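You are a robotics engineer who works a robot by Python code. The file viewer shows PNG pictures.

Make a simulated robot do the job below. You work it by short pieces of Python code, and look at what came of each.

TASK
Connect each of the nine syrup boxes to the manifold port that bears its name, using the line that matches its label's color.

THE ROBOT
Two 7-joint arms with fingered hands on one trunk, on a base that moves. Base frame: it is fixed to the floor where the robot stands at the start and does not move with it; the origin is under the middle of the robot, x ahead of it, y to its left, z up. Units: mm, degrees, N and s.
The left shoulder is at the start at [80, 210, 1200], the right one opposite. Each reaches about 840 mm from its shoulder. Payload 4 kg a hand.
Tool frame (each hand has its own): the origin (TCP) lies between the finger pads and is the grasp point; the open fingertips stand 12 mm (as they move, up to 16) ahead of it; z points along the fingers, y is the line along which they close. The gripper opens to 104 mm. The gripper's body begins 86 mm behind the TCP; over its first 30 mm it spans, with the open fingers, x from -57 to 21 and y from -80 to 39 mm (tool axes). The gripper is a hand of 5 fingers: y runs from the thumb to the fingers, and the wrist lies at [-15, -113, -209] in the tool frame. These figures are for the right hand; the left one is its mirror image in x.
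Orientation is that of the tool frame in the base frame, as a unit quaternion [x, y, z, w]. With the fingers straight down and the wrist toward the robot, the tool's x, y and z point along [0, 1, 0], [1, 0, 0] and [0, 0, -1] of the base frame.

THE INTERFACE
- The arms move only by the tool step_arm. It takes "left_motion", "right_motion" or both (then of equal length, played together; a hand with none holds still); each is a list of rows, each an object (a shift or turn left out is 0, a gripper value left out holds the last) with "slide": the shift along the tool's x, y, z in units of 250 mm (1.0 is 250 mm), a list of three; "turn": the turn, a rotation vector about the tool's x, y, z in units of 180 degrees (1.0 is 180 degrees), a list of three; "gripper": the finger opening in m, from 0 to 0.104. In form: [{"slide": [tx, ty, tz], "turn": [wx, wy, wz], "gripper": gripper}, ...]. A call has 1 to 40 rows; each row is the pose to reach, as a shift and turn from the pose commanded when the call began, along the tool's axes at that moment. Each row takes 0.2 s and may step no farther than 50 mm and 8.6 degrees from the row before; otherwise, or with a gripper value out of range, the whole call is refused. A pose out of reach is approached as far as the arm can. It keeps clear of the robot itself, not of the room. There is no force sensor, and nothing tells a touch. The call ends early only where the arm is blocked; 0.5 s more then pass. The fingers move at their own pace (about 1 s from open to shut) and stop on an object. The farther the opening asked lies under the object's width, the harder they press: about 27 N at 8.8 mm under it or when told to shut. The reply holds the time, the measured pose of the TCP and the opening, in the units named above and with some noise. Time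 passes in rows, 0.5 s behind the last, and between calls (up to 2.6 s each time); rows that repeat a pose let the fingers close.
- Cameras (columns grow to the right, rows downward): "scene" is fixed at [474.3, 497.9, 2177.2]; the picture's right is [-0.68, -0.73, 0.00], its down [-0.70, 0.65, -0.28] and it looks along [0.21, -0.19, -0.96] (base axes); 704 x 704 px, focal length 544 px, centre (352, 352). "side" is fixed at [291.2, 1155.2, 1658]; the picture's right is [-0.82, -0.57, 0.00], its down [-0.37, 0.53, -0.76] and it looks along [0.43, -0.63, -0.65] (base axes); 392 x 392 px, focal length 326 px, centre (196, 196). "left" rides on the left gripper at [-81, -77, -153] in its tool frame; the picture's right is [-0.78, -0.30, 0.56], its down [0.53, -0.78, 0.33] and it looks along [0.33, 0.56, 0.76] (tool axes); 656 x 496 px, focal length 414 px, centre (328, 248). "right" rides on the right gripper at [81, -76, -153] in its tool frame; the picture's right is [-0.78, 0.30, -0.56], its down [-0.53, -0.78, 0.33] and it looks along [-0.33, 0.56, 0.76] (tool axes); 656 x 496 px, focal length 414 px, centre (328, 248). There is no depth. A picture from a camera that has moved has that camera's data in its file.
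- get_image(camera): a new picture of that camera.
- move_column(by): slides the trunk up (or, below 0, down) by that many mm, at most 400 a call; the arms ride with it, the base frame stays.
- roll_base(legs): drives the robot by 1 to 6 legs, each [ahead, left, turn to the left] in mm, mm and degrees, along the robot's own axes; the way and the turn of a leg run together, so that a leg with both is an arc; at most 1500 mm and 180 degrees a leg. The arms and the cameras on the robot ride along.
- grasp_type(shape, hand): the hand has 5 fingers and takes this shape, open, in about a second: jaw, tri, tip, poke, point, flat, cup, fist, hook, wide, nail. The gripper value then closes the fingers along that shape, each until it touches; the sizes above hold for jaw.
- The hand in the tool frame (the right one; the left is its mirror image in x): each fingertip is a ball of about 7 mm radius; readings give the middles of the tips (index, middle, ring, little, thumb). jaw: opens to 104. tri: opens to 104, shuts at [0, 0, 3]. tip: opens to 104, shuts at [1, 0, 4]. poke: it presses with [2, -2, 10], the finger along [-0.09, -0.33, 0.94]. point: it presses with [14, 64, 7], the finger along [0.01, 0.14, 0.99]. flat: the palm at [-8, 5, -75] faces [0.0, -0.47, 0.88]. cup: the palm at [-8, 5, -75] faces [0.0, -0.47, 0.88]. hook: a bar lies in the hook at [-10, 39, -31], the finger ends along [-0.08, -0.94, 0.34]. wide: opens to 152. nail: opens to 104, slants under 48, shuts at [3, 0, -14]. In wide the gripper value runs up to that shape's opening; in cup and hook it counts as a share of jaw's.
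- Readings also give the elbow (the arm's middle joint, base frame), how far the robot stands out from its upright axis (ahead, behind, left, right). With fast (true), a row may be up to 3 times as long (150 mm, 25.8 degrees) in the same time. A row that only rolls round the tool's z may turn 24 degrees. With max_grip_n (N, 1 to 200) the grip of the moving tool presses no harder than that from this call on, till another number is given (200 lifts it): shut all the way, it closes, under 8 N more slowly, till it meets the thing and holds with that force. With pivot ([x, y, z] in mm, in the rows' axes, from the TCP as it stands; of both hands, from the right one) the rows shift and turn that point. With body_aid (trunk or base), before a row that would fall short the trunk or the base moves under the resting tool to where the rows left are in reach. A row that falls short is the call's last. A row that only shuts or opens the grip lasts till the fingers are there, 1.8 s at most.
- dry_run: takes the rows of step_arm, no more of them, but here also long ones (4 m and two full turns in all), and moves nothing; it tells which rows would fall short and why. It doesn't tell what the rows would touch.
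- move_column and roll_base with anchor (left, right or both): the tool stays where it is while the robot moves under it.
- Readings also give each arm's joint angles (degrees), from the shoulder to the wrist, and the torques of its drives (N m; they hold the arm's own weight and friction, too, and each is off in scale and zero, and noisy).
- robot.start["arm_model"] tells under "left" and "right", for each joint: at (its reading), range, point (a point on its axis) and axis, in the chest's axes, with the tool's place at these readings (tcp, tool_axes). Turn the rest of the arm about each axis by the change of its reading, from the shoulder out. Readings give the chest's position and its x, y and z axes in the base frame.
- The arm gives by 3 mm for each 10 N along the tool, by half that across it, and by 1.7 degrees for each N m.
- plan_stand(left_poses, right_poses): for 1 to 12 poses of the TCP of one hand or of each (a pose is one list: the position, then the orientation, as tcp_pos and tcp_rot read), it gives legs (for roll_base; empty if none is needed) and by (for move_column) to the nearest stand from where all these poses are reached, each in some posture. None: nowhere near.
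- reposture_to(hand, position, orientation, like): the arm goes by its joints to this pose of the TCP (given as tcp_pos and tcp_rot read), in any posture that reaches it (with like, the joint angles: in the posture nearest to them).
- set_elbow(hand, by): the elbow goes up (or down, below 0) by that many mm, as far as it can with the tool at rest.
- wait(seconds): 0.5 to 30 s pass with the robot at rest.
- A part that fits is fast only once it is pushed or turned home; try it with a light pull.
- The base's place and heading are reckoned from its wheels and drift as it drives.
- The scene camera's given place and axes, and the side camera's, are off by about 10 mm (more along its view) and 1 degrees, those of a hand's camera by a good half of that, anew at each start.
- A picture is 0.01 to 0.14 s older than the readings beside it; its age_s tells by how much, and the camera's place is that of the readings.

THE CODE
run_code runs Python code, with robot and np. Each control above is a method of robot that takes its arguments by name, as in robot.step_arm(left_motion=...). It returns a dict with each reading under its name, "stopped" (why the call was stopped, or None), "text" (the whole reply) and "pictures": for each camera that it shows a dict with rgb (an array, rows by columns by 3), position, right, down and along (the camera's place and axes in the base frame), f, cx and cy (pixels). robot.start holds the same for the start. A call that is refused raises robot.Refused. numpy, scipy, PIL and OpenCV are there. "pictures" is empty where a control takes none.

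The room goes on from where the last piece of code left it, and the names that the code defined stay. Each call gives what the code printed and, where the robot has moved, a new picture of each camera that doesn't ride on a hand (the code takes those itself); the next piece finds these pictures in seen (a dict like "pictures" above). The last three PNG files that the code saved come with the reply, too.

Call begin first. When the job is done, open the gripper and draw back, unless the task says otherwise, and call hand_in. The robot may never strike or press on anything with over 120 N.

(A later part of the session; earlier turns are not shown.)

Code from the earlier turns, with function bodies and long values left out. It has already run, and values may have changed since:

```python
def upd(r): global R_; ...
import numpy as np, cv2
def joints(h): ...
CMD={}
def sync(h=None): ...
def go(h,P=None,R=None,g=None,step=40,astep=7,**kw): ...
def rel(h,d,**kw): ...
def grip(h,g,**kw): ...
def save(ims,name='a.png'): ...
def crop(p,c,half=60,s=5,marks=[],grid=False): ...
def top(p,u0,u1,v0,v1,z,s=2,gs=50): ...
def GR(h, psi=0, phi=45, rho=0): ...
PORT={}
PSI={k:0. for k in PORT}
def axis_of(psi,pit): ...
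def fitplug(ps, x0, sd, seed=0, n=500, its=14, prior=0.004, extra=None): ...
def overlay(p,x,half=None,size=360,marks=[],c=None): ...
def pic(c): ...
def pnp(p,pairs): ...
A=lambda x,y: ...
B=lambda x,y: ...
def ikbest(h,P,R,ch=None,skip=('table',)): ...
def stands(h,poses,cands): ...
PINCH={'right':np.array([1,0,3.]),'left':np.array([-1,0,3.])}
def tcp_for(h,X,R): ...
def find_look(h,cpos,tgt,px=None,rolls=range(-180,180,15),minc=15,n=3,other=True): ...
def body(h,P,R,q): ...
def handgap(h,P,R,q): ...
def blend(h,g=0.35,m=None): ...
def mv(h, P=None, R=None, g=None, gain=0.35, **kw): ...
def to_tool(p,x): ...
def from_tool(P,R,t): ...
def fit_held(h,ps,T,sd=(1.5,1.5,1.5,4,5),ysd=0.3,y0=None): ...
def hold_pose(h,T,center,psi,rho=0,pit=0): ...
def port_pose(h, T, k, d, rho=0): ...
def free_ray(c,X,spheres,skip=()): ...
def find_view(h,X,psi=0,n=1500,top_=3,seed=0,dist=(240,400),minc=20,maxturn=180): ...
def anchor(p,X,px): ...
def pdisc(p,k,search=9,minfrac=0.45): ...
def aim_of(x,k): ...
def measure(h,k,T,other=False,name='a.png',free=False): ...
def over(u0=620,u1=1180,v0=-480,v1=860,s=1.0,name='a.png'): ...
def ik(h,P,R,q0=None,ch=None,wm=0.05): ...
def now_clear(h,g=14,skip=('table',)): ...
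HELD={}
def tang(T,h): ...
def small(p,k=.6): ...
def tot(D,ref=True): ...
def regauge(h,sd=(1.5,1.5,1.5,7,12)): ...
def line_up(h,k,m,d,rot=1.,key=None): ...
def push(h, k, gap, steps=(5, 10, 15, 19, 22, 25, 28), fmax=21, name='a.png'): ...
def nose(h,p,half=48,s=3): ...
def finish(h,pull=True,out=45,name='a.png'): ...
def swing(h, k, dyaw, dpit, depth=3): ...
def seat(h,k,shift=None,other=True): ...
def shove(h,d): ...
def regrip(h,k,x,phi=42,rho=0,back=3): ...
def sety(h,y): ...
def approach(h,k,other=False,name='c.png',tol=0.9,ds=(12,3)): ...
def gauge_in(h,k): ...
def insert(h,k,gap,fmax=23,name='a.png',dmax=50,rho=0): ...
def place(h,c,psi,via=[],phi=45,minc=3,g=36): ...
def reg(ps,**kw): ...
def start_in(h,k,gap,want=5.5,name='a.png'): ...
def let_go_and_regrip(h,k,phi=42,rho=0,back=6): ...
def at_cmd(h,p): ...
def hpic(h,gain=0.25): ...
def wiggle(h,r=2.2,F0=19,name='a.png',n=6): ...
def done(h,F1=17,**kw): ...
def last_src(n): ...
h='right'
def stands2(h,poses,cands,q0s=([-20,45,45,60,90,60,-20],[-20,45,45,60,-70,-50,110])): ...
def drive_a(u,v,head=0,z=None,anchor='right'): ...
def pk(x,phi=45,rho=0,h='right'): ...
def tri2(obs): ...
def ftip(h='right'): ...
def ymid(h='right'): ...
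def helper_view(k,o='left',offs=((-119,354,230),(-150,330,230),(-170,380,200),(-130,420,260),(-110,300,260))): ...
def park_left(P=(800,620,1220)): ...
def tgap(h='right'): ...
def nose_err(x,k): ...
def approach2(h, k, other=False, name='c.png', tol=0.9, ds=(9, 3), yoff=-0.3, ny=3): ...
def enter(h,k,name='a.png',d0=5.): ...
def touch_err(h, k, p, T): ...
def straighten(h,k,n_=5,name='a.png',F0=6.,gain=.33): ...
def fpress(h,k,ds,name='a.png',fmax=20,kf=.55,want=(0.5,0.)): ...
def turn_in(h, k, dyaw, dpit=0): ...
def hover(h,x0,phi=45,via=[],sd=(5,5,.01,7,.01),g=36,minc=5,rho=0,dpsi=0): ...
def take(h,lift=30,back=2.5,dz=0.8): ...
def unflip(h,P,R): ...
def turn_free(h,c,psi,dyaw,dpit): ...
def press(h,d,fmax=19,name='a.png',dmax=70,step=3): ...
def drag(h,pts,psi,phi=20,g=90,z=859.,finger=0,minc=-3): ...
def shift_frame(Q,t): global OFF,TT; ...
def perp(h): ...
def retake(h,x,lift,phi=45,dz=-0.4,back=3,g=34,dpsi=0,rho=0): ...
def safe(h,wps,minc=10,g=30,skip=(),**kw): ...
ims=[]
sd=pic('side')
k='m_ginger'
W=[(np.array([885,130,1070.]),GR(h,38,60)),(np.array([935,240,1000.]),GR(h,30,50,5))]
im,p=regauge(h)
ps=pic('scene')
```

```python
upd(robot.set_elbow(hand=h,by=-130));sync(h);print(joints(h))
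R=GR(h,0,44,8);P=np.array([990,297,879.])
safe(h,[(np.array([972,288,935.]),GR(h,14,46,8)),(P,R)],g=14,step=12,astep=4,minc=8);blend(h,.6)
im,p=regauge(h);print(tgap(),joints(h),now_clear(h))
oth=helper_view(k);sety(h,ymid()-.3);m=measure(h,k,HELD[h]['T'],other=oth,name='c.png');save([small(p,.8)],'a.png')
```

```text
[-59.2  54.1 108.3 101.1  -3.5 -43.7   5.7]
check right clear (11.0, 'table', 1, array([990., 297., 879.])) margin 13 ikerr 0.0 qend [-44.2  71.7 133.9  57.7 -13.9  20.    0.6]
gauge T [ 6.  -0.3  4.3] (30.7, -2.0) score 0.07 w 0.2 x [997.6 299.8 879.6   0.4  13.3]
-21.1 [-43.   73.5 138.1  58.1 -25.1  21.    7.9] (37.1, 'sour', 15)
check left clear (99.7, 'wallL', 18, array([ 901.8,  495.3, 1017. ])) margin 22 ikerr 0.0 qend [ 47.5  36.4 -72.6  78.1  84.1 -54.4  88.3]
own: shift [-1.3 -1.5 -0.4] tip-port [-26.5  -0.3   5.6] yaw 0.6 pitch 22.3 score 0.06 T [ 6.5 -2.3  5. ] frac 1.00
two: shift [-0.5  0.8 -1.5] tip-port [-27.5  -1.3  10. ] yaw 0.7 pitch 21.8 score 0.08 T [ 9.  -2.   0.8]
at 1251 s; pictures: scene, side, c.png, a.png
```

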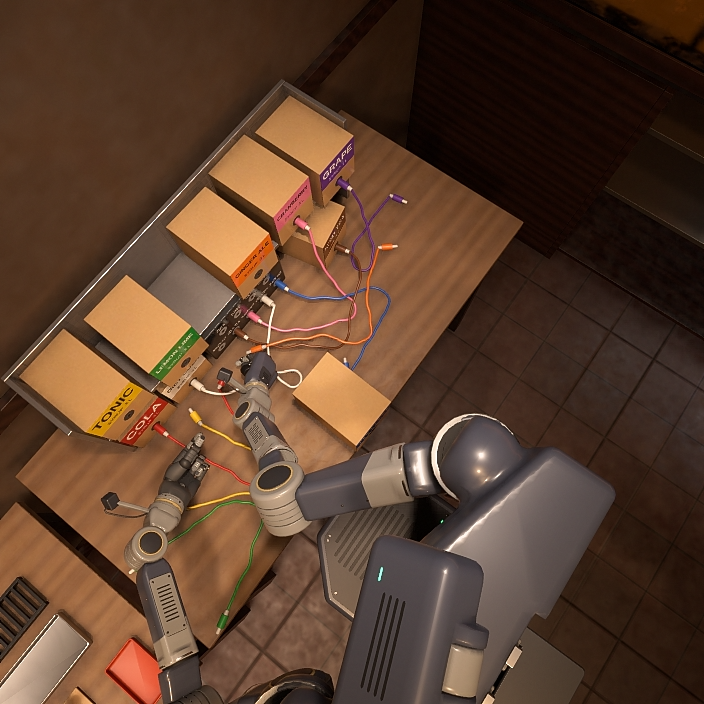

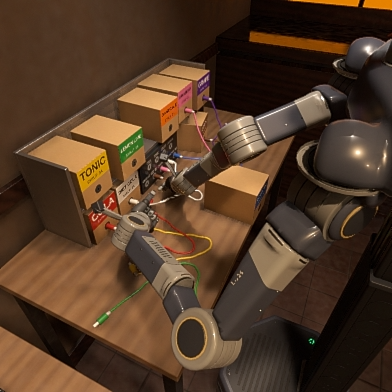

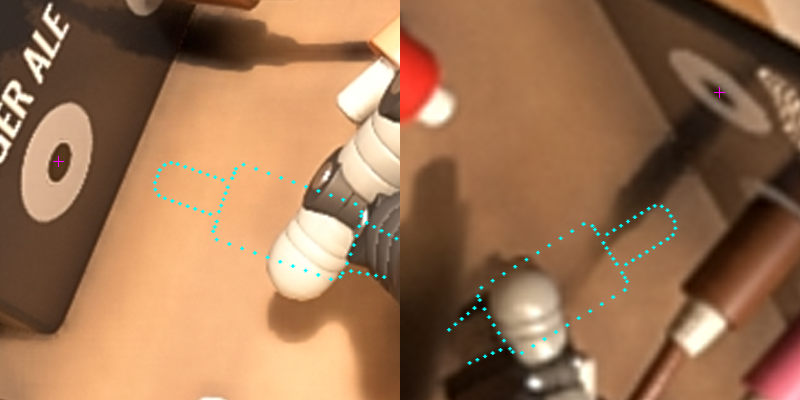

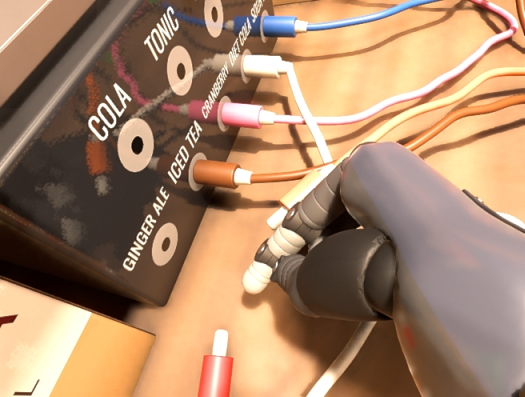

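```python
park_left((800,760,1200))
rel(h,[-10,10,50],step=12);grip(h,60);print(ftip());grip(h,36);print(ftip())
safe(h,[(np.array([955,255,935.]),GR(h,35,42,0))],minc=8,step=15);blend(h,.6);p=hpic(h)
save([p['rgb']],'a.png');save([top(p,900,1060,180,380,865,s=3.5,gs=20)],'b.png');print(now_clear(h))
```

```text
check left clear (117.7, 'wallL', 18, array([ 892.3,  525.5, 1036.7])) margin 23 ikerr 0.0 qend [ 84.2  59.  -63.8  87.5 112.3 -91.9  85. ]
(array([ 0.6, 37.6,  5. ]), array([  0.3, -37.7,   3. ]), 60.5)
(array([ 1. , 23.8,  3.7]), array([ -0.2, -24. ,   2.7]), 33.5)
check right clear (8.9, 'sour', 15, array([955., 255., 935.])) margin 19 ikerr 0.0 qend [-59.2  48.8 107.2  87.8  -6.5 -31.9   3.5]
(7.7, 'sour', 15)
at 1259 s; pictures: scene, side, a.png, b.png
```

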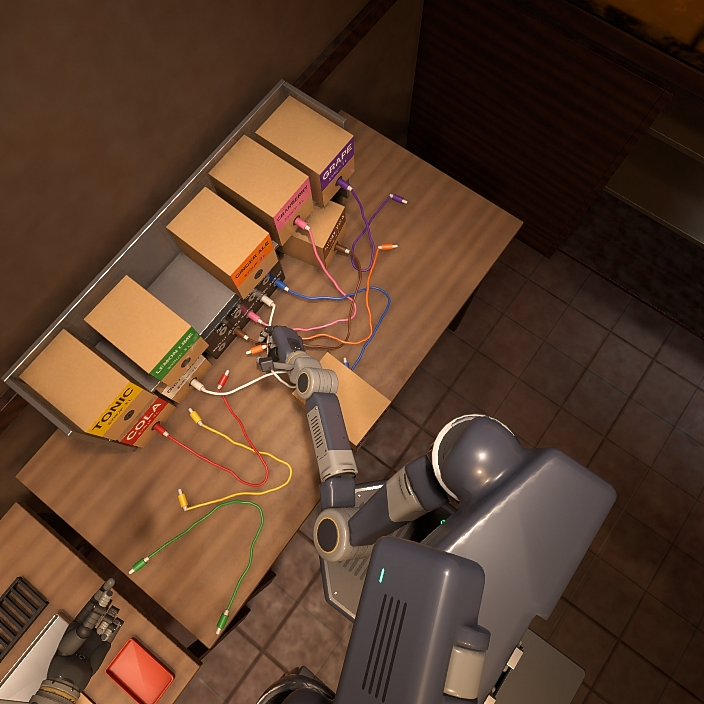

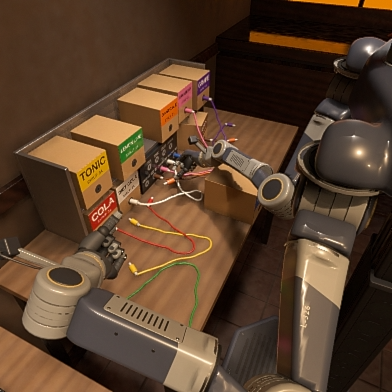

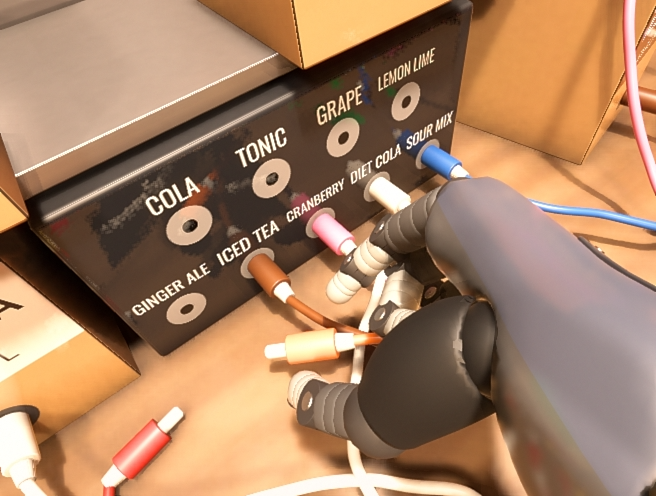

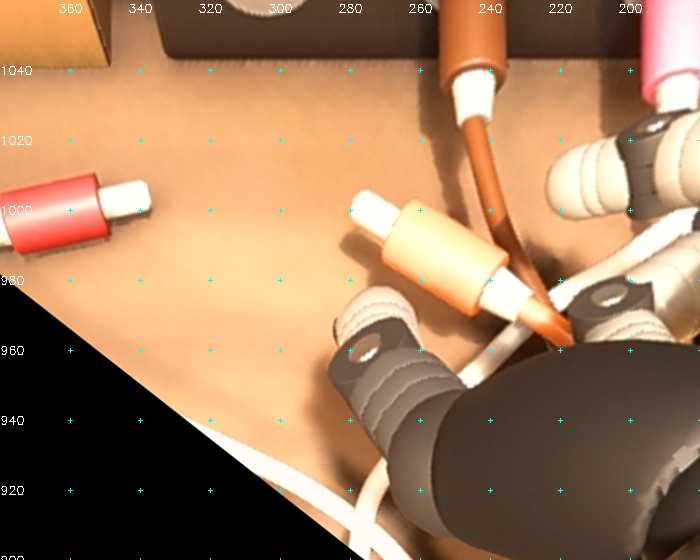

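```python
safe(h,[(np.array([950,245,965.]),GR(h,50,42,22))],minc=7,step=15,astep=5);blend(h,.6);p2=hpic(h)
best=None
c=p['position']
for z in (865,875,885,895,905):
    X=c+(np.array([986,253,865.])-c)*(c[2]-z)/(c[2]-865)
    x,s=fitplug([p,p2],np.r_[X,55,0],(3,3,4,6,8));print(z,x,round(s,2))
    if best is None or s>best[1]:best=(x,s)
x=best[0];save([overlay(p,x,size=300),overlay(p2,x,size=300),small(p2)]);print(now_clear(h))
```

```text
check right clear (28.4, 'sour', 15, array([952.7, 251.6, 944.7])) margin 41 ikerr 0.0 qend [-33.1  45.6  82.6  83.7  -9.2 -74.4  11.1]
865 [988.2 254.5 865.1  59.8   0.7] 0.23
875 [978.3 256.  883.1  59.3   0.9] 0.32
885 [976.3 256.2 886.5  56.2  -2.9] 0.34
895 [974.8 256.7 889.8  54.2  -8. ] 0.34
905 [973.2 256.9 893.1  53.2  -9. ] 0.29
(56.2, 'ginger', 5)
at 1261 s; pictures: scene, side, a.png
```

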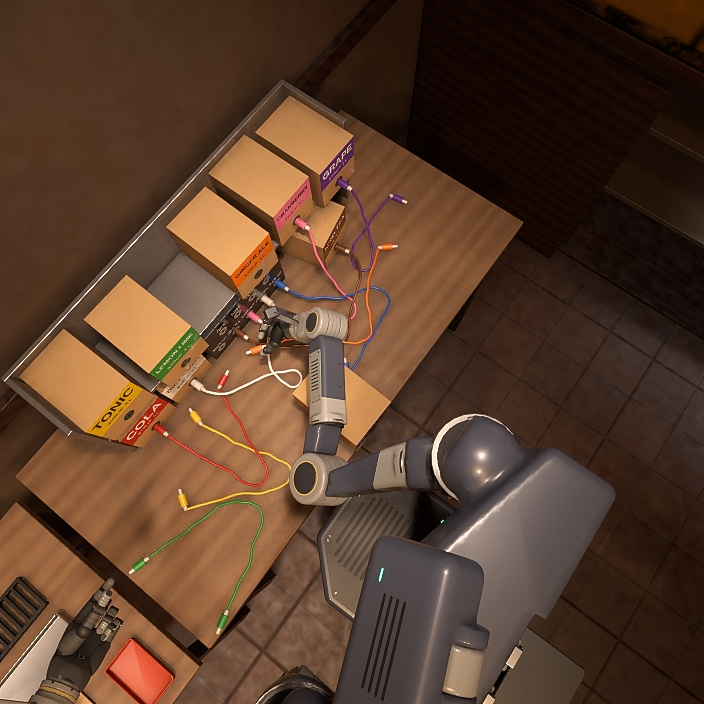

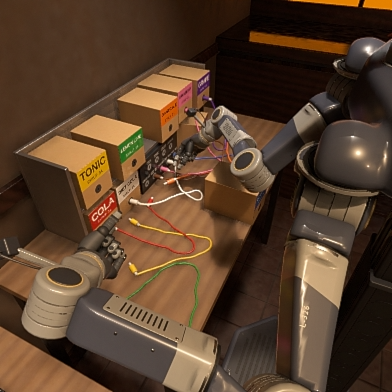

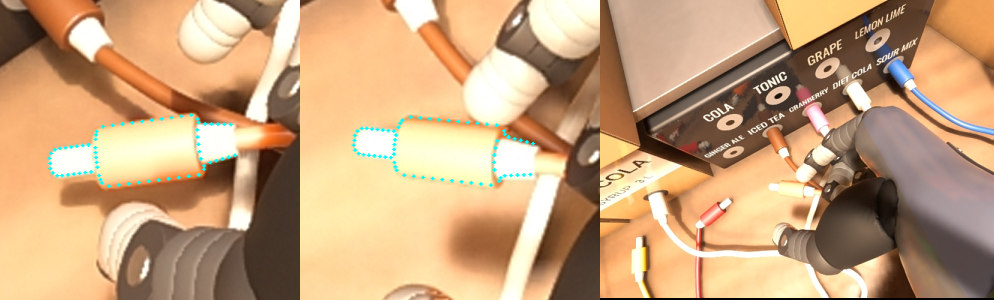

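```python
oth=helper_view(k);pl=pic('left');pr=hpic(h)
dl=pdisc(pl,k);dr=pdisc(pr,k);ql,tl=anchor(pl,PORT[k],dl['px']);qr,tr=anchor(pr,PORT[k],dr['px']);print(tl,tr)
x2,s=fitplug([qr,ql],(976,256,886,56,-3),(3,3,4,6,8));print(x2,s)
save([overlay(qr,x2,size=300),overlay(ql,x2,size=300),small(pl)])
```

```text
check left clear (99.7, 'wallL', 18, array([ 901.8,  495.3, 1017. ])) margin 23 ikerr 0.0 qend [ 47.8  38.1 -75.   77.7  86.2 -52.7  88.3]
[-2.1  0.8 -2.3] [-0.5 -2.  -0.9]
[973.7 254.4 888.5  55.   -2.4] 0.36295694528200045
at 1263 s; pictures: scene, side, a.png
```

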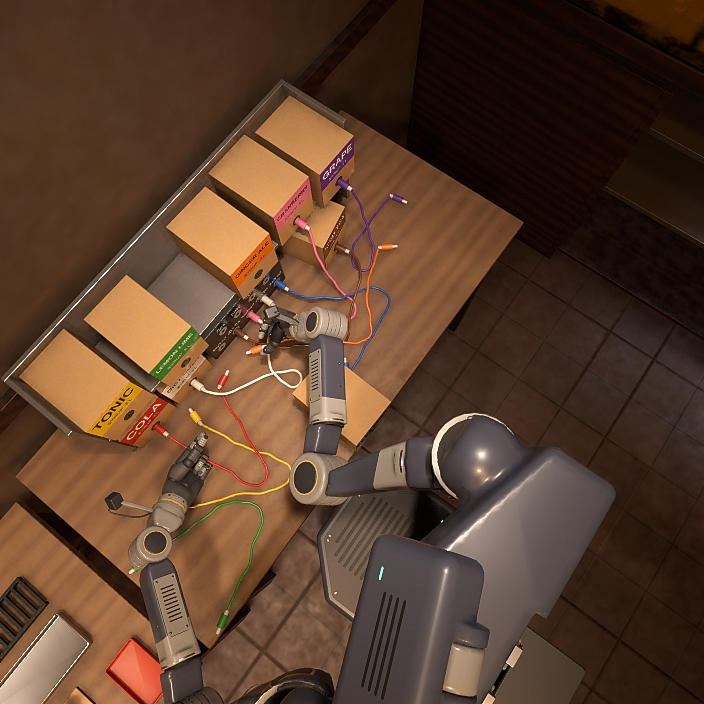

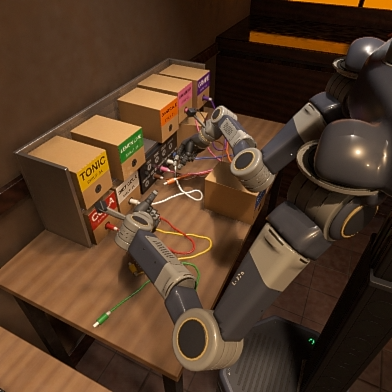

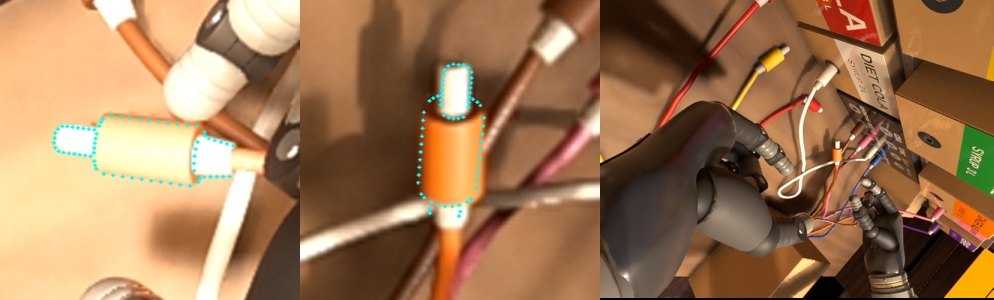

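```python
lib='''
def fit2(h,x,k=None,tl=None,sd=(2.5,2.5,3,4,6)):
    # two-camera fit in the frame of hand h's camera
    o='left' if h=='right' else 'right';pr=hpic(h);pl=pic(o);dt=tl
    if k is not None:
        dl=pdisc(pl,k);dr=pdisc(pr,k)
        if dl is not None and dr is not None: dt=anchor(pl,PORT[k],dl['px'])[1]-anchor(pr,PORT[k],dr['px'])[1]
    ql=dict(pl);ql['position']=pl['position']+dt
    x2,s=fitplug([pr,ql],x,sd);return x2,s,dt,[overlay(pr,x2,size=300),overlay(ql,x2,size=300)],pr
def air_pose(h,x,phi,rho,back):
    R=GR(h,x[3],phi,rho);return x[:3]-axis_of(x[3],x[4])*back-R@np.array([PINCH[h][0],-.5,3.3]),R
'''
exec(lib);open('/workdir/runs/start0/lib.py','a').write(lib)
x=x2.copy();x[:3]-=tr;dt=tl-tr;grip(h,28)
P,R=air_pose(h,x,43,12,0)
safe(h,[(P+[0,0,25],R),(P+[0,0,8],R)],minc=5,step=10);blend(h,.5)
x,s,dt,ims,pr=fit2(h,x,tl=dt);print(x,s)
P,R=air_pose(h,x,43,12,0);safe(h,[(P,R)],minc=3,step=4);blend(h,.3)
x,s,dt,ims2,pr=fit2(h,x,tl=dt);print(x,s,to_tool(pr,x)[0],now_clear(h));save(ims+ims2)
```

```text
check right clear (20.5, 'sour', 16, array([973.1, 253.4, 899. ])) margin 48 ikerr 0.0 qend [-32.8  35.7  79.   72.2   6.3 -56.8   1.9]
[973.7 254.7 886.6  55.2  -7.6] 0.39258699540350533
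check right clear (11.6, 'sour', 16, array([972.7, 251.8, 888.2])) margin 59 ikerr 0.0 qend [-32.4  40.7  87.2  69.9   3.3 -55.9  -6. ]
[974.2 252.8 874.7  56.8 -12.2] 0.41742972876142026 [-8.5  3.5 10.3] (11.8, 'sour', 16)
at 1268 s; pictures: scene, side, a.png
```

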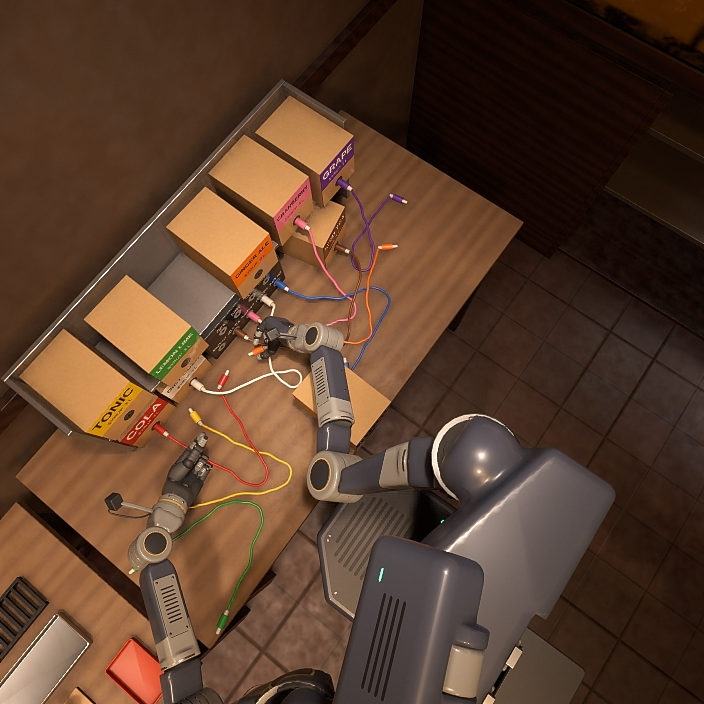

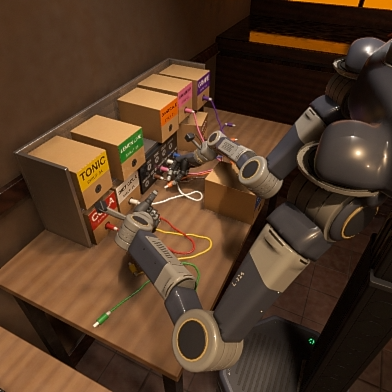

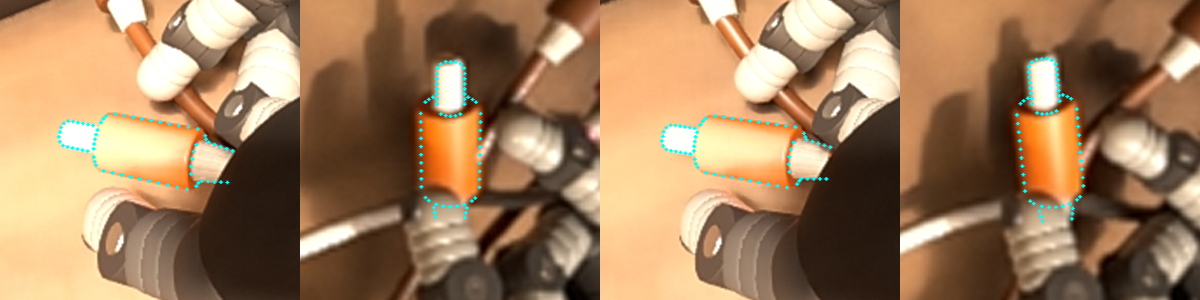

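```python
rel(h,[0,0,18],step=8);grip(h,24)
x=np.array([974,255.5,888.5,55,-3.]);P,R=air_pose(h,x,30,4,-2);lf=axis_of(55+90,0)
safe(h,[(P+[0,0,14]+lf*2.5,R)],minc=5,step=8,astep=4);blend(h,.5)
x,s,dt,ims,pr=fit2(h,x,tl=dt);print(x,s,to_tool(pr,x)[0])
P,R=air_pose(h,x,30,4,-2);safe(h,[(P+lf*2.5,R)],minc=3,step=4);blend(h,.3)
x,s,dt,ims2,pr=fit2(h,x,tl=dt);print(x,s,to_tool(pr,x)[0],now_clear(h));save(ims+ims2)
```

```text
check right clear (34.0, 'sour', 15, array([972.7, 254.3, 905.6])) margin 61 ikerr 0.0 qend [-41.   38.3  80.9  76.5  -9.3 -50.5   2.8]
[973.9 255.4 889.5  57.2  -2.6] 0.39879707345102816 [-6.9  2.2 12.7]
check right clear (25.3, 'table', 1, array([972.1, 256.1, 891.7])) margin 63 ikerr 0.0 qend [-39.7  39.9  84.   73.9  -7.7 -49.6  -4. ]
[974.3 254.6 889.   60.7  -2.9] 0.39244533935012493 [-1.9  3.3  2.3] (30.2, 'sour', 16)
at 1272 s; pictures: scene, side, a.png
```

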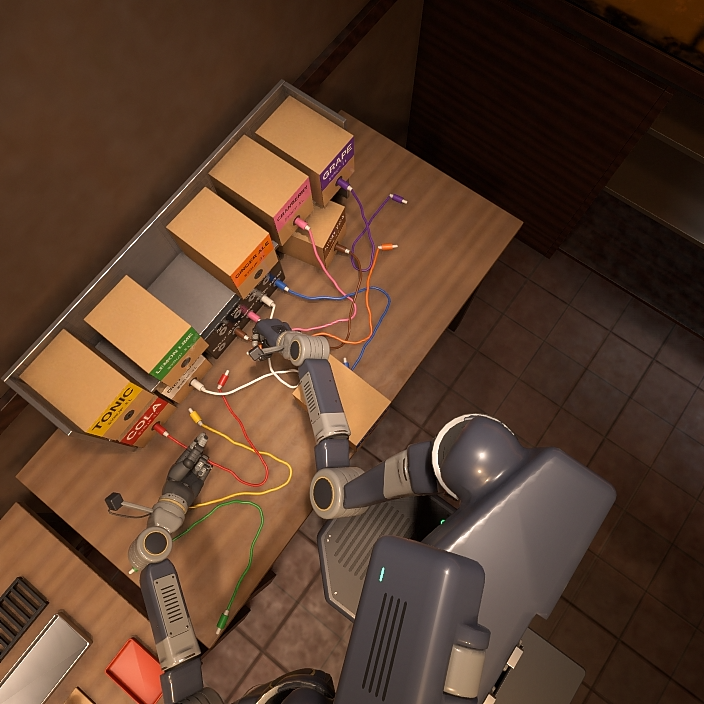

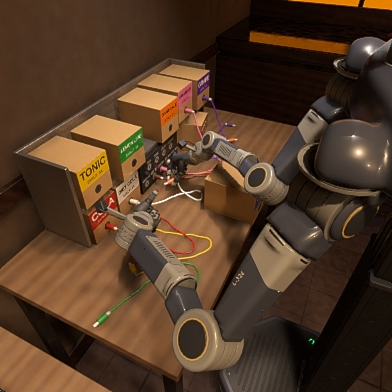

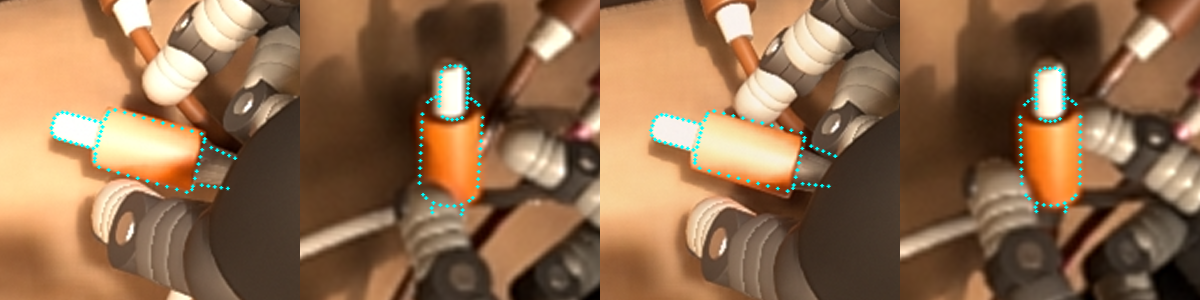

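```python
go(h,CMD[h][0]-axis_of(58,0)*3.5-lf*1.5+[0,0,-.3],step=4);grip(h,0);print(tgap(),ftip())
x,s,dt,ims,pr=fit2(h,x,tl=dt);T=to_tool(pr,x);HELD[h]=dict(T=T,y=T[0][1]);print(x,s,T[0],tang(T,h),perp(h),ymid());save(ims+[small(pr)])
```

```text
10.7 (array([1.7, 4.9, 3. ]), array([-0.3, -5.8,  1.5]), 2.6)
[977.  250.5 893.9  61.2  -3.3] 0.13343285789063963 [ 2.7  5.7 -2. ] (33.6, -3.8) -4.592509658695601 -0.44999999999999973
at 1274 s; pictures: scene, side, a.png
```

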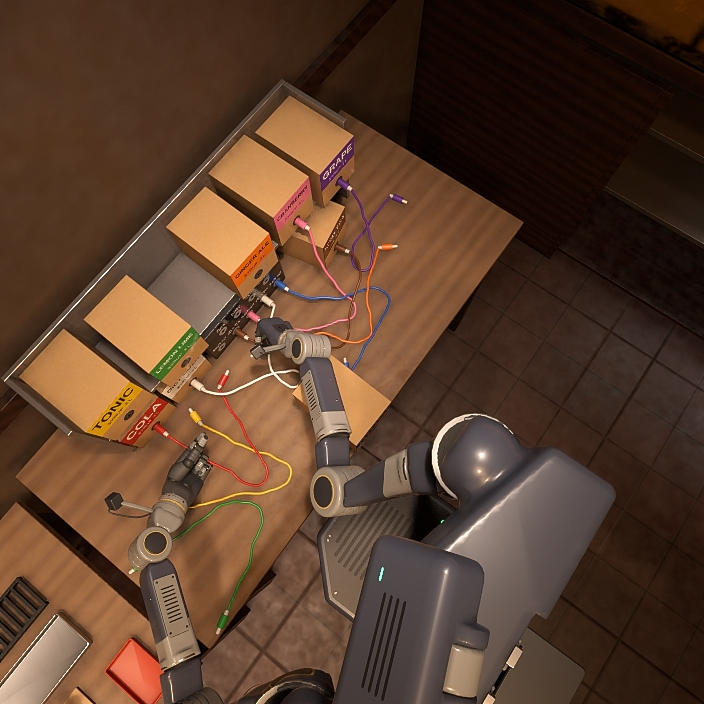

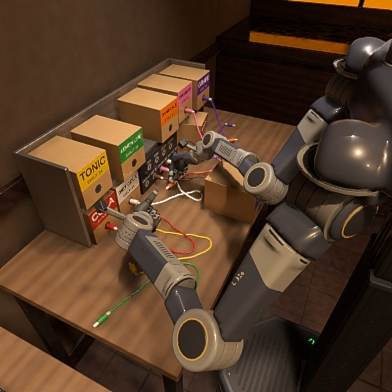

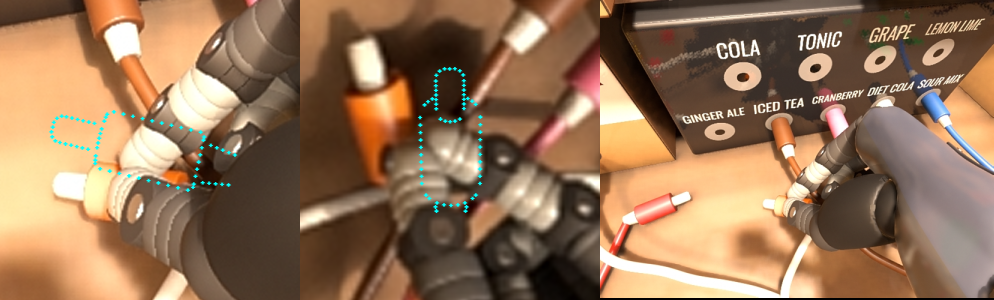

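```python
rel(h,[0,0,22],step=8);grip(h,30);blend(h,.5)
x,s,dt,ims,pr=fit2(h,np.array([974,260,885,58,-4.]),tl=dt,sd=(5,7,6,8,8));print(x,s);save(ims+[small(pr)])
```

```text
[972.8 256.4 888.3  55.9  -3.5] 0.39907198020937096
at 1276 s; pictures: scene, side, a.png
```

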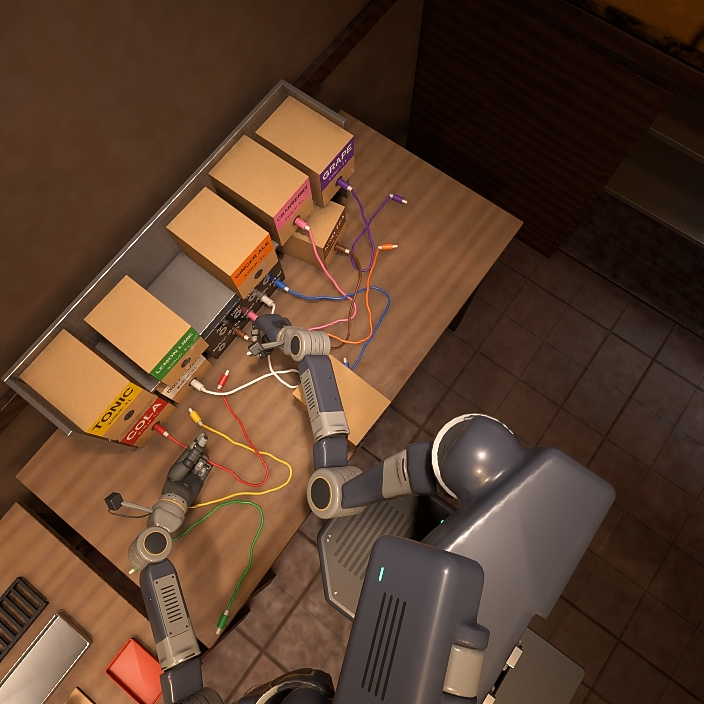

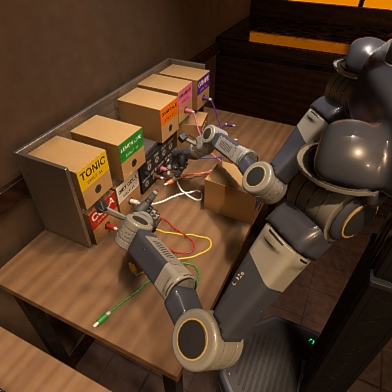

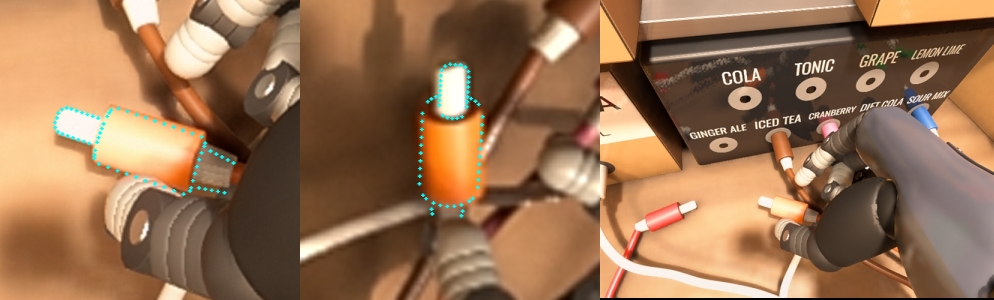

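```python
grip(h,22);P,R=air_pose(h,x,30,0,-.5);P=P+[0,0,-1.5]
safe(h,[(P+[0,0,9],R),(P,R)],minc=3,step=4);blend(h,.3);allims=[]
for it in range(2):
    x,s,dt,ims,pr=fit2(h,x,tl=dt,sd=(2,2,3,4,5));T=to_tool(pr,x);HELD[h]=dict(T=T);print(x,round(s,2),T[0],'perp %.1f'%perp(h),ftip());allims+=ims
    a=T[1];nn=np.array([-a[2],0,a[0]]);nn/=np.linalg.norm(nn);dT=nn*(perp(h)+1.0)+np.array([0,T[0][1]-ymid(),0])
    if np.linalg.norm(dT)>.9 and np.linalg.norm(dT)<6: go(h,CMD[h][0]+CMD[h][1]@dT,step=3)
    else: break
x,s,dt,ims,pr=fit2(h,x,tl=dt,sd=(2,2,3,4,5));T=to_tool(pr,x);HELD[h]=dict(T=T);print(x,round(s,2),T[0],'perp %.1f'%perp(h),ftip());save(allims[:2]+ims)
```

```text
check right clear (17.9, 'sour', 16, array([972.1, 254.5, 889.2])) margin 61 ikerr 0.0 qend [-43.2  34.7  81.5  75.4  -4.1 -44.7  -0.2]
[972.9 256.1 887.8  57.2  -7.4] 0.4 [0.8 0.8 3.4] perp -0.4 (array([ 1. , 17.1,  4. ]), array([ -0.4, -18.6,   3. ]), 21.0)
[973.1 255.6 887.8  57.2  -7.9] 0.39 [1.1 0.4 3. ] perp -0.9 (array([ 1. , 17.1,  4. ]), array([ -0.4, -18.6,   3. ]), 21.6)
[973.2 255.8 887.8  57.5  -7.4] 0.4 [ 1.3 -0.5  3. ] perp -1.0 (array([ 1. , 17.1,  4. ]), array([ -0.4, -18.6,   3. ]), 23.2)
at 1280 s; pictures: scene, side, a.png
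```

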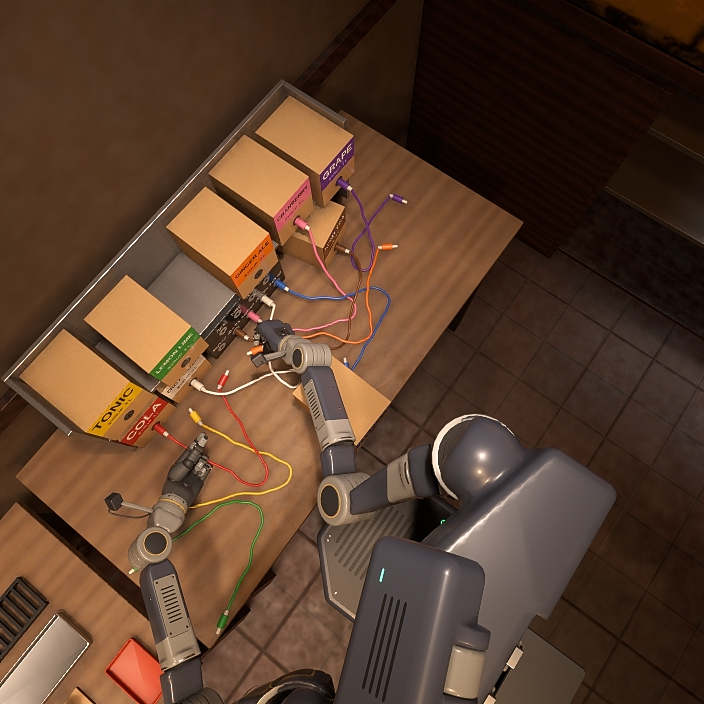

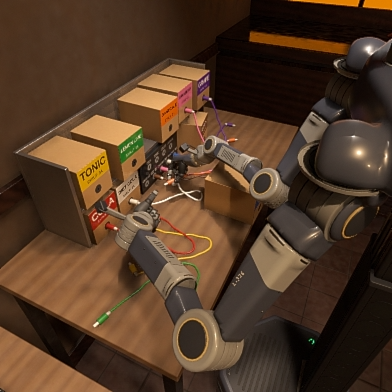

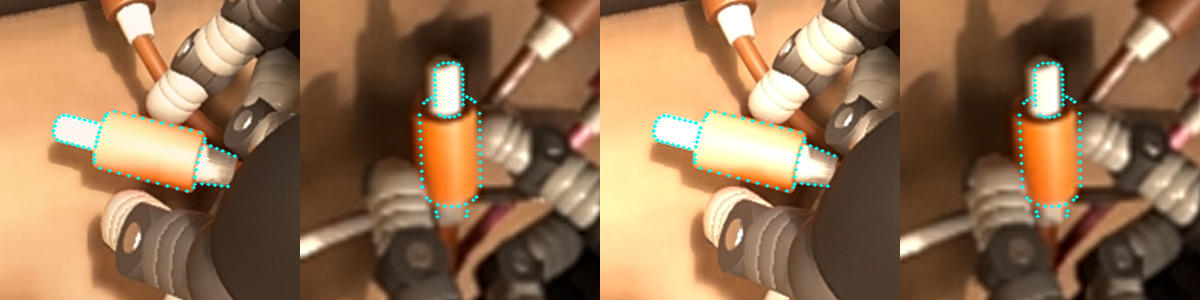

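```python
grip(h,15);x,s,dt,ims,pr=fit2(h,x,tl=dt,sd=(2,2,3,4,5));T=to_tool(pr,x);HELD[h]=dict(T=T);print(x,round(s,2),T[0],'perp %.1f'%perp(h),ftip())
ims2=[]
if s>.25 and abs(perp(h))<2.2:
    grip(h,0);x,s,dt,ims2,pr=fit2(h,x,tl=dt,sd=(2,2,3,4,5));T=to_tool(pr,x);HELD[h]=dict(T=T,y=T[0][1]);print(x,round(s,2),T[0],tang(T,h),'perp %.1f'%perp(h),ftip(),tgap())
save(ims+ims2)
```

```text
[972.1 253.6 877.3  56.3 -21.5] 0.29 [-5.8  0.1 10.2] perp 9.6 (array([ 0.9, 11.1,  2.9]), array([ -0.4, -12.2,   2. ]), 13.4)
at 1281 s; pictures: scene, side, a.png
```

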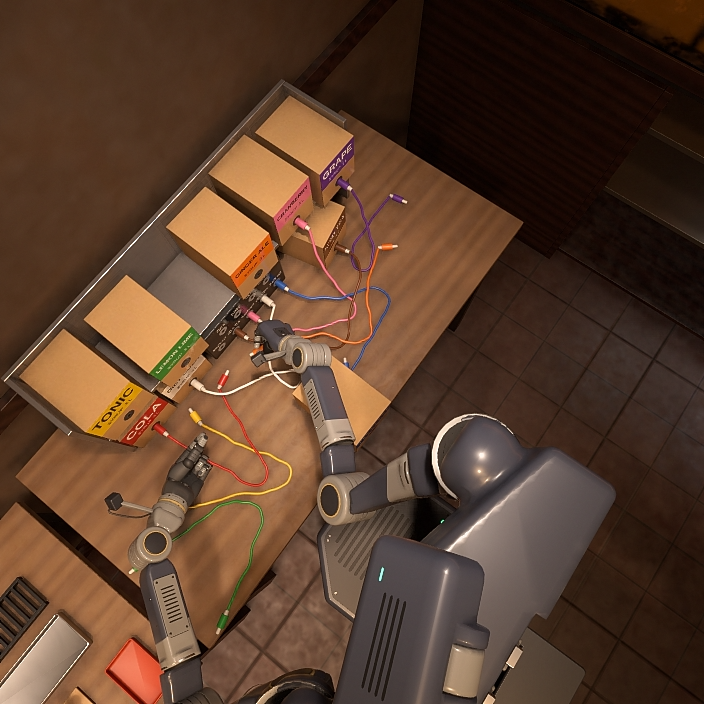

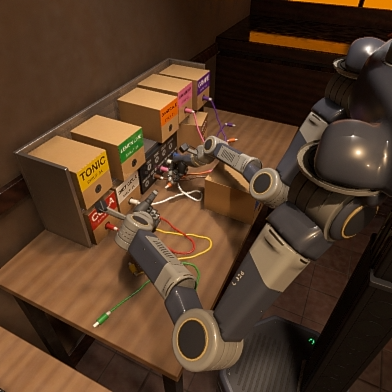

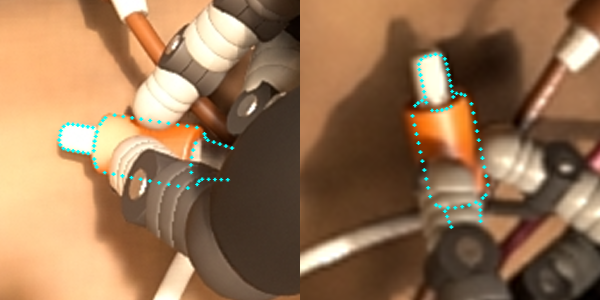

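```python
P0=CMD[h][0].copy();rel(h,[0,0,8],step=6);grip(h,24);go(h,P0+[0,0,-3.2],step=4)
x=np.array([973,255.8,887,57,-6.])
x,s,dt,ims,pr=fit2(h,x,tl=dt,sd=(2,2,3,4,5));T=to_tool(pr,x);HELD[h]=dict(T=T);print(x,round(s,2),T[0],'perp %.1f'%perp(h),ftip())
ims2=[]
if perp(h)<-2.5:
    grip(h,15);x,s,dt,ims2,pr=fit2(h,x,tl=dt,sd=(2,2,4,4,7));T=to_tool(pr,x);HELD[h]=dict(T=T);print(x,round(s,2),T[0],'perp %.1f'%perp(h),ftip())
save(ims+ims2)
```

```text
[976.  251.5 876.8  60.9 -13.8] 0.39 [-3.2  4.3  8.2] perp 5.5 (array([-0.2, 18.8,  4. ]), array([  0.7, -20.1,   3.8]), 24.8)
at 1284 s; pictures: scene, side, a.png
```

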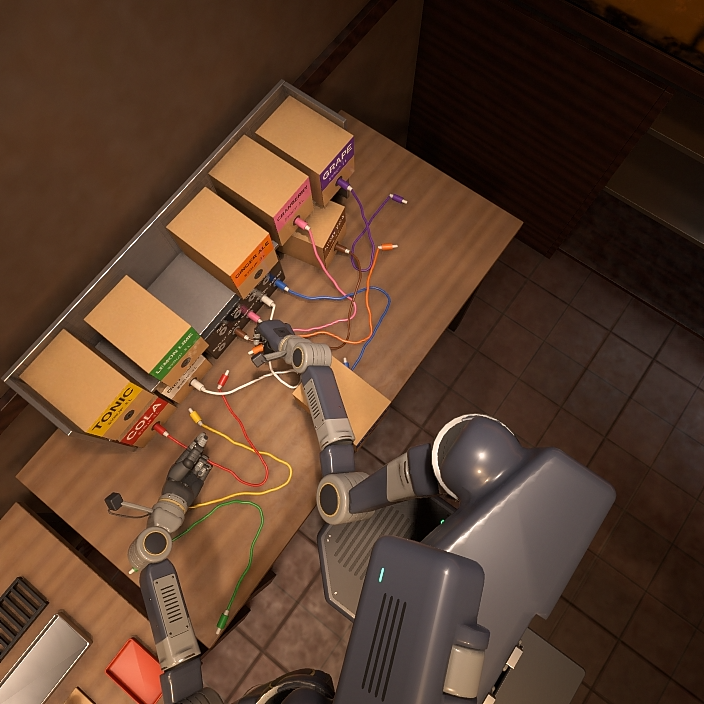

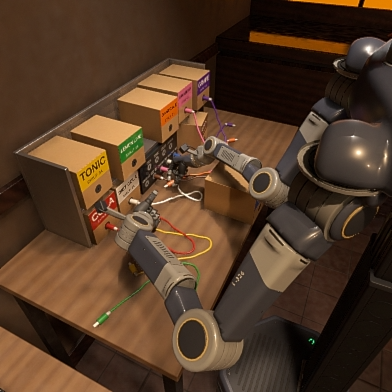

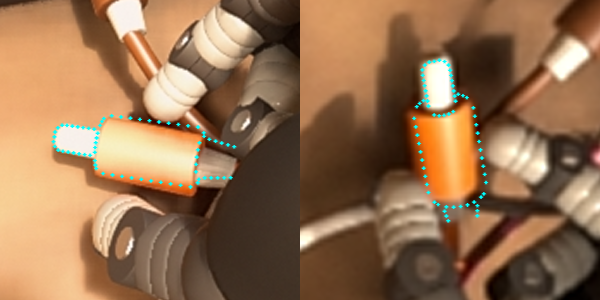

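```python
rel(h,[0,0,18],step=6);grip(h,21);blend(h,.4)
x,s,dt,ims,pr=fit2(h,np.array([973,255.8,888,57,-4.]),tl=dt,sd=(2,2,3,4,5));print(x,s)
lf=axis_of(x[3]+90,0);P,R=air_pose(h,x,30,-6,-7);P=P+lf*1.5+[0,0,-.8]
safe(h,[(P+[0,0,10],R),(P,R)],minc=3,step=4,astep=3);go(h,P+lf*5,step=3);blend(h,.3)
x,s,dt,ims,pr=fit2(h,x+np.r_[lf*3,3,0],tl=dt,sd=(3,3,3,5,5));T=to_tool(pr,x);HELD[h]=dict(T=T);print(x,round(s,2),T[0],'perp %.1f'%perp(h),ftip(),now_clear(h));ims2=[]
if abs(perp(h)+.7)<1.6:
    grip(h,15);x,s,dt,ims2,pr=fit2(h,x,tl=dt,sd=(2,2,4,4,7));T=to_tool(pr,x);HELD[h]=dict(T=T);print(x,round(s,2),T[0],'perp %.1f'%perp(h),ftip())
save(ims+ims2)
```

```text
[975.6 251.2 888.9  56.   -8.4] 0.3824882416813765
check right clear (5.7, 'sour', 16, array([977.1, 255.6, 889.5])) margin 60 ikerr 0.0 qend [-46.4  32.   82.   75.1  -0.3 -37.1  -2.2]
[975.3 252.6 886.   62.   -6.3] 0.42 [-5.   4.4  1.7] perp 1.3 (array([ 0.1, 17.4,  5. ]), array([  0.1, -19. ,   2.6]), 20.4) (4.5, 'sour', 16)
at 1288 s; pictures: scene, side, a.png
```

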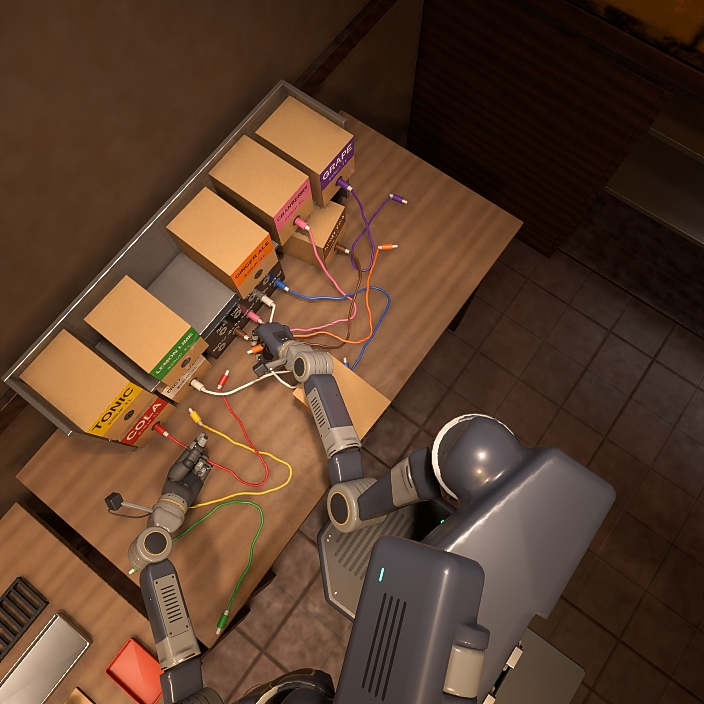

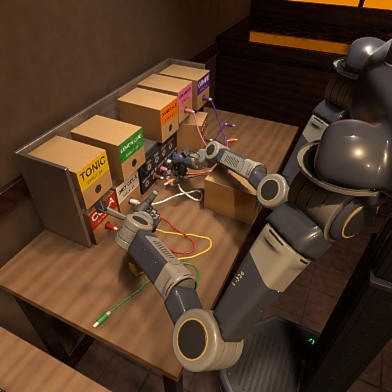

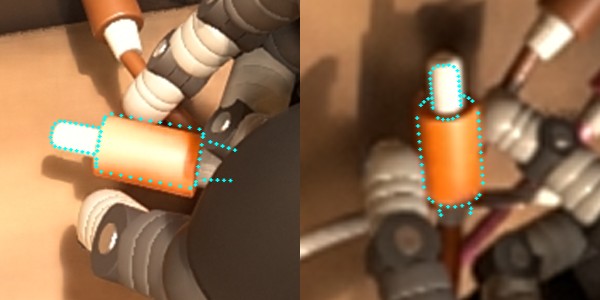

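```python
P,R=CMD[h];R=GR(h,60,30,0);go(h,P+lf*7+[0,0,-1.8],R,step=3,astep=2)
for it in range(3):
    x,s,dt,ims,pr=fit2(h,x+(np.r_[lf*6,4,0] if it==0 else 0),tl=dt,sd=(3,3,3,5,5));T=to_tool(pr,x);HELD[h]=dict(T=T);print(x,round(s,2),T[0],'perp %.1f'%perp(h),now_clear(h));ims2=[]
    if abs(perp(h)+.5)<1.2:
        grip(h,15);x,s,dt,ims2,pr=fit2(h,x,tl=dt,sd=(2,2,4,4,7));T=to_tool(pr,x);HELD[h]=dict(T=T);print('touch',x,round(s,2),T[0],'perp %.1f'%perp(h),ftip());break
    if abs(perp(h))>5: break
    rel(h,[0,0,-(perp(h)+.5)])
save(ims+ims2)
```

```text
[969.  255.9 884.7  72.7  -8.8] 0.42 [-5.4  3.8 -0. ] perp 1.0 (15.7, 'sour', 16)
[969.7 255.3 883.5  72.8  -9. ] 0.42 [-5.5  3.9 -0. ] perp 1.1 (14.8, 'sour', 16)
[969.6 254.5 882.3  73.9  -9.8] 0.4 [-5.9  4.3 -0.8] perp 0.8 (13.2, 'sour', 16)
at 1292 s; pictures: scene, side, a.png
```

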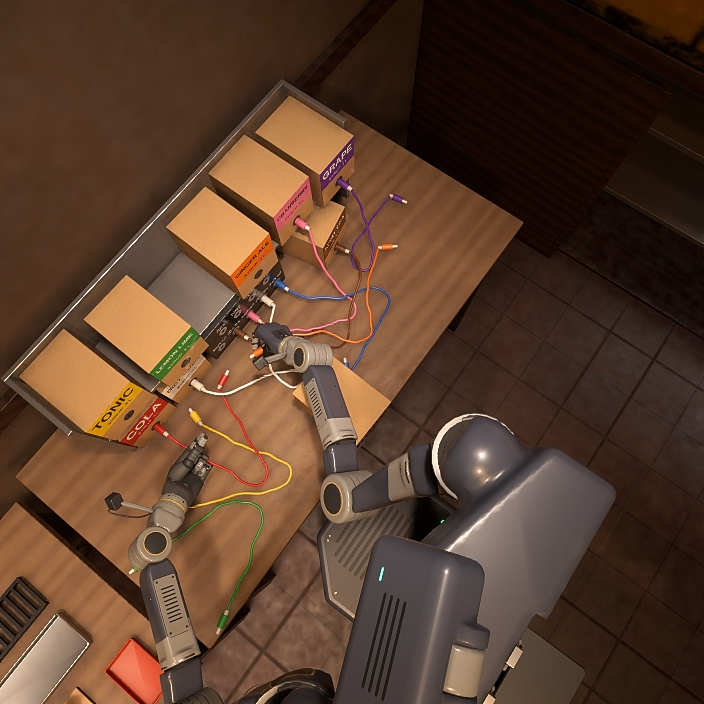

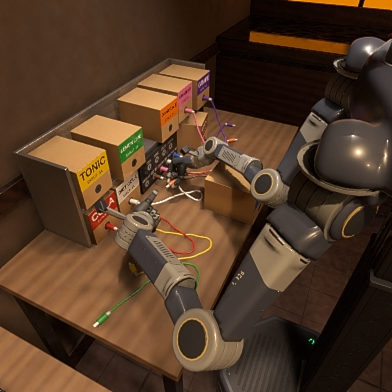

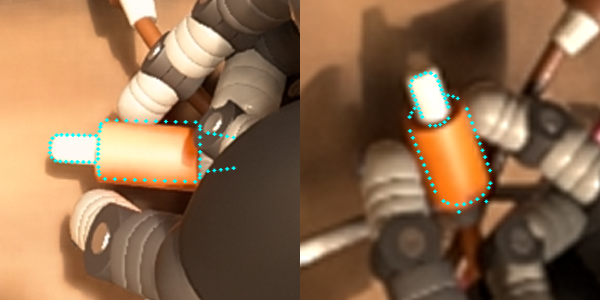

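```python
grip(h,15);x,s,dt,ims,pr=fit2(h,x,tl=dt,sd=(3,3,4,7,7));T=to_tool(pr,x);HELD[h]=dict(T=T);print('touch',x,round(s,2),T[0],'perp %.1f'%perp(h),ftip());ims2=[]
if s>.25 and abs(perp(h))<3:
    grip(h,0);x,s,dt,ims2,pr=fit2(h,x,tl=dt,sd=(2,2,3,5,6));T=to_tool(pr,x);HELD[h]=dict(T=T,y=T[0][1]);print(x,round(s,2),T[0],tang(T,h),'perp %.1f'%perp(h),ftip(),tgap())
save(ims+ims2)
```

```text
touch [969.8 254.2 883.3  76.7 -11.2] 0.35 [-4.7  4.5 -3.4] perp -0.9 (array([ 1.1, 12.8,  2.9]), array([  0.4, -13.1,   2.4]), 16.6)
[969.6 253.9 882.8  74.6 -10.3] 0.33 [-5.2  4.3 -3.3] (40.6, -14.7) perp -0.4 (array([ 1.1, 12.8,  2.9]), array([  0.5, -10.3,   1.9]), 12.9) 23.1
at 1294 s; pictures: scene, side, a.png
```

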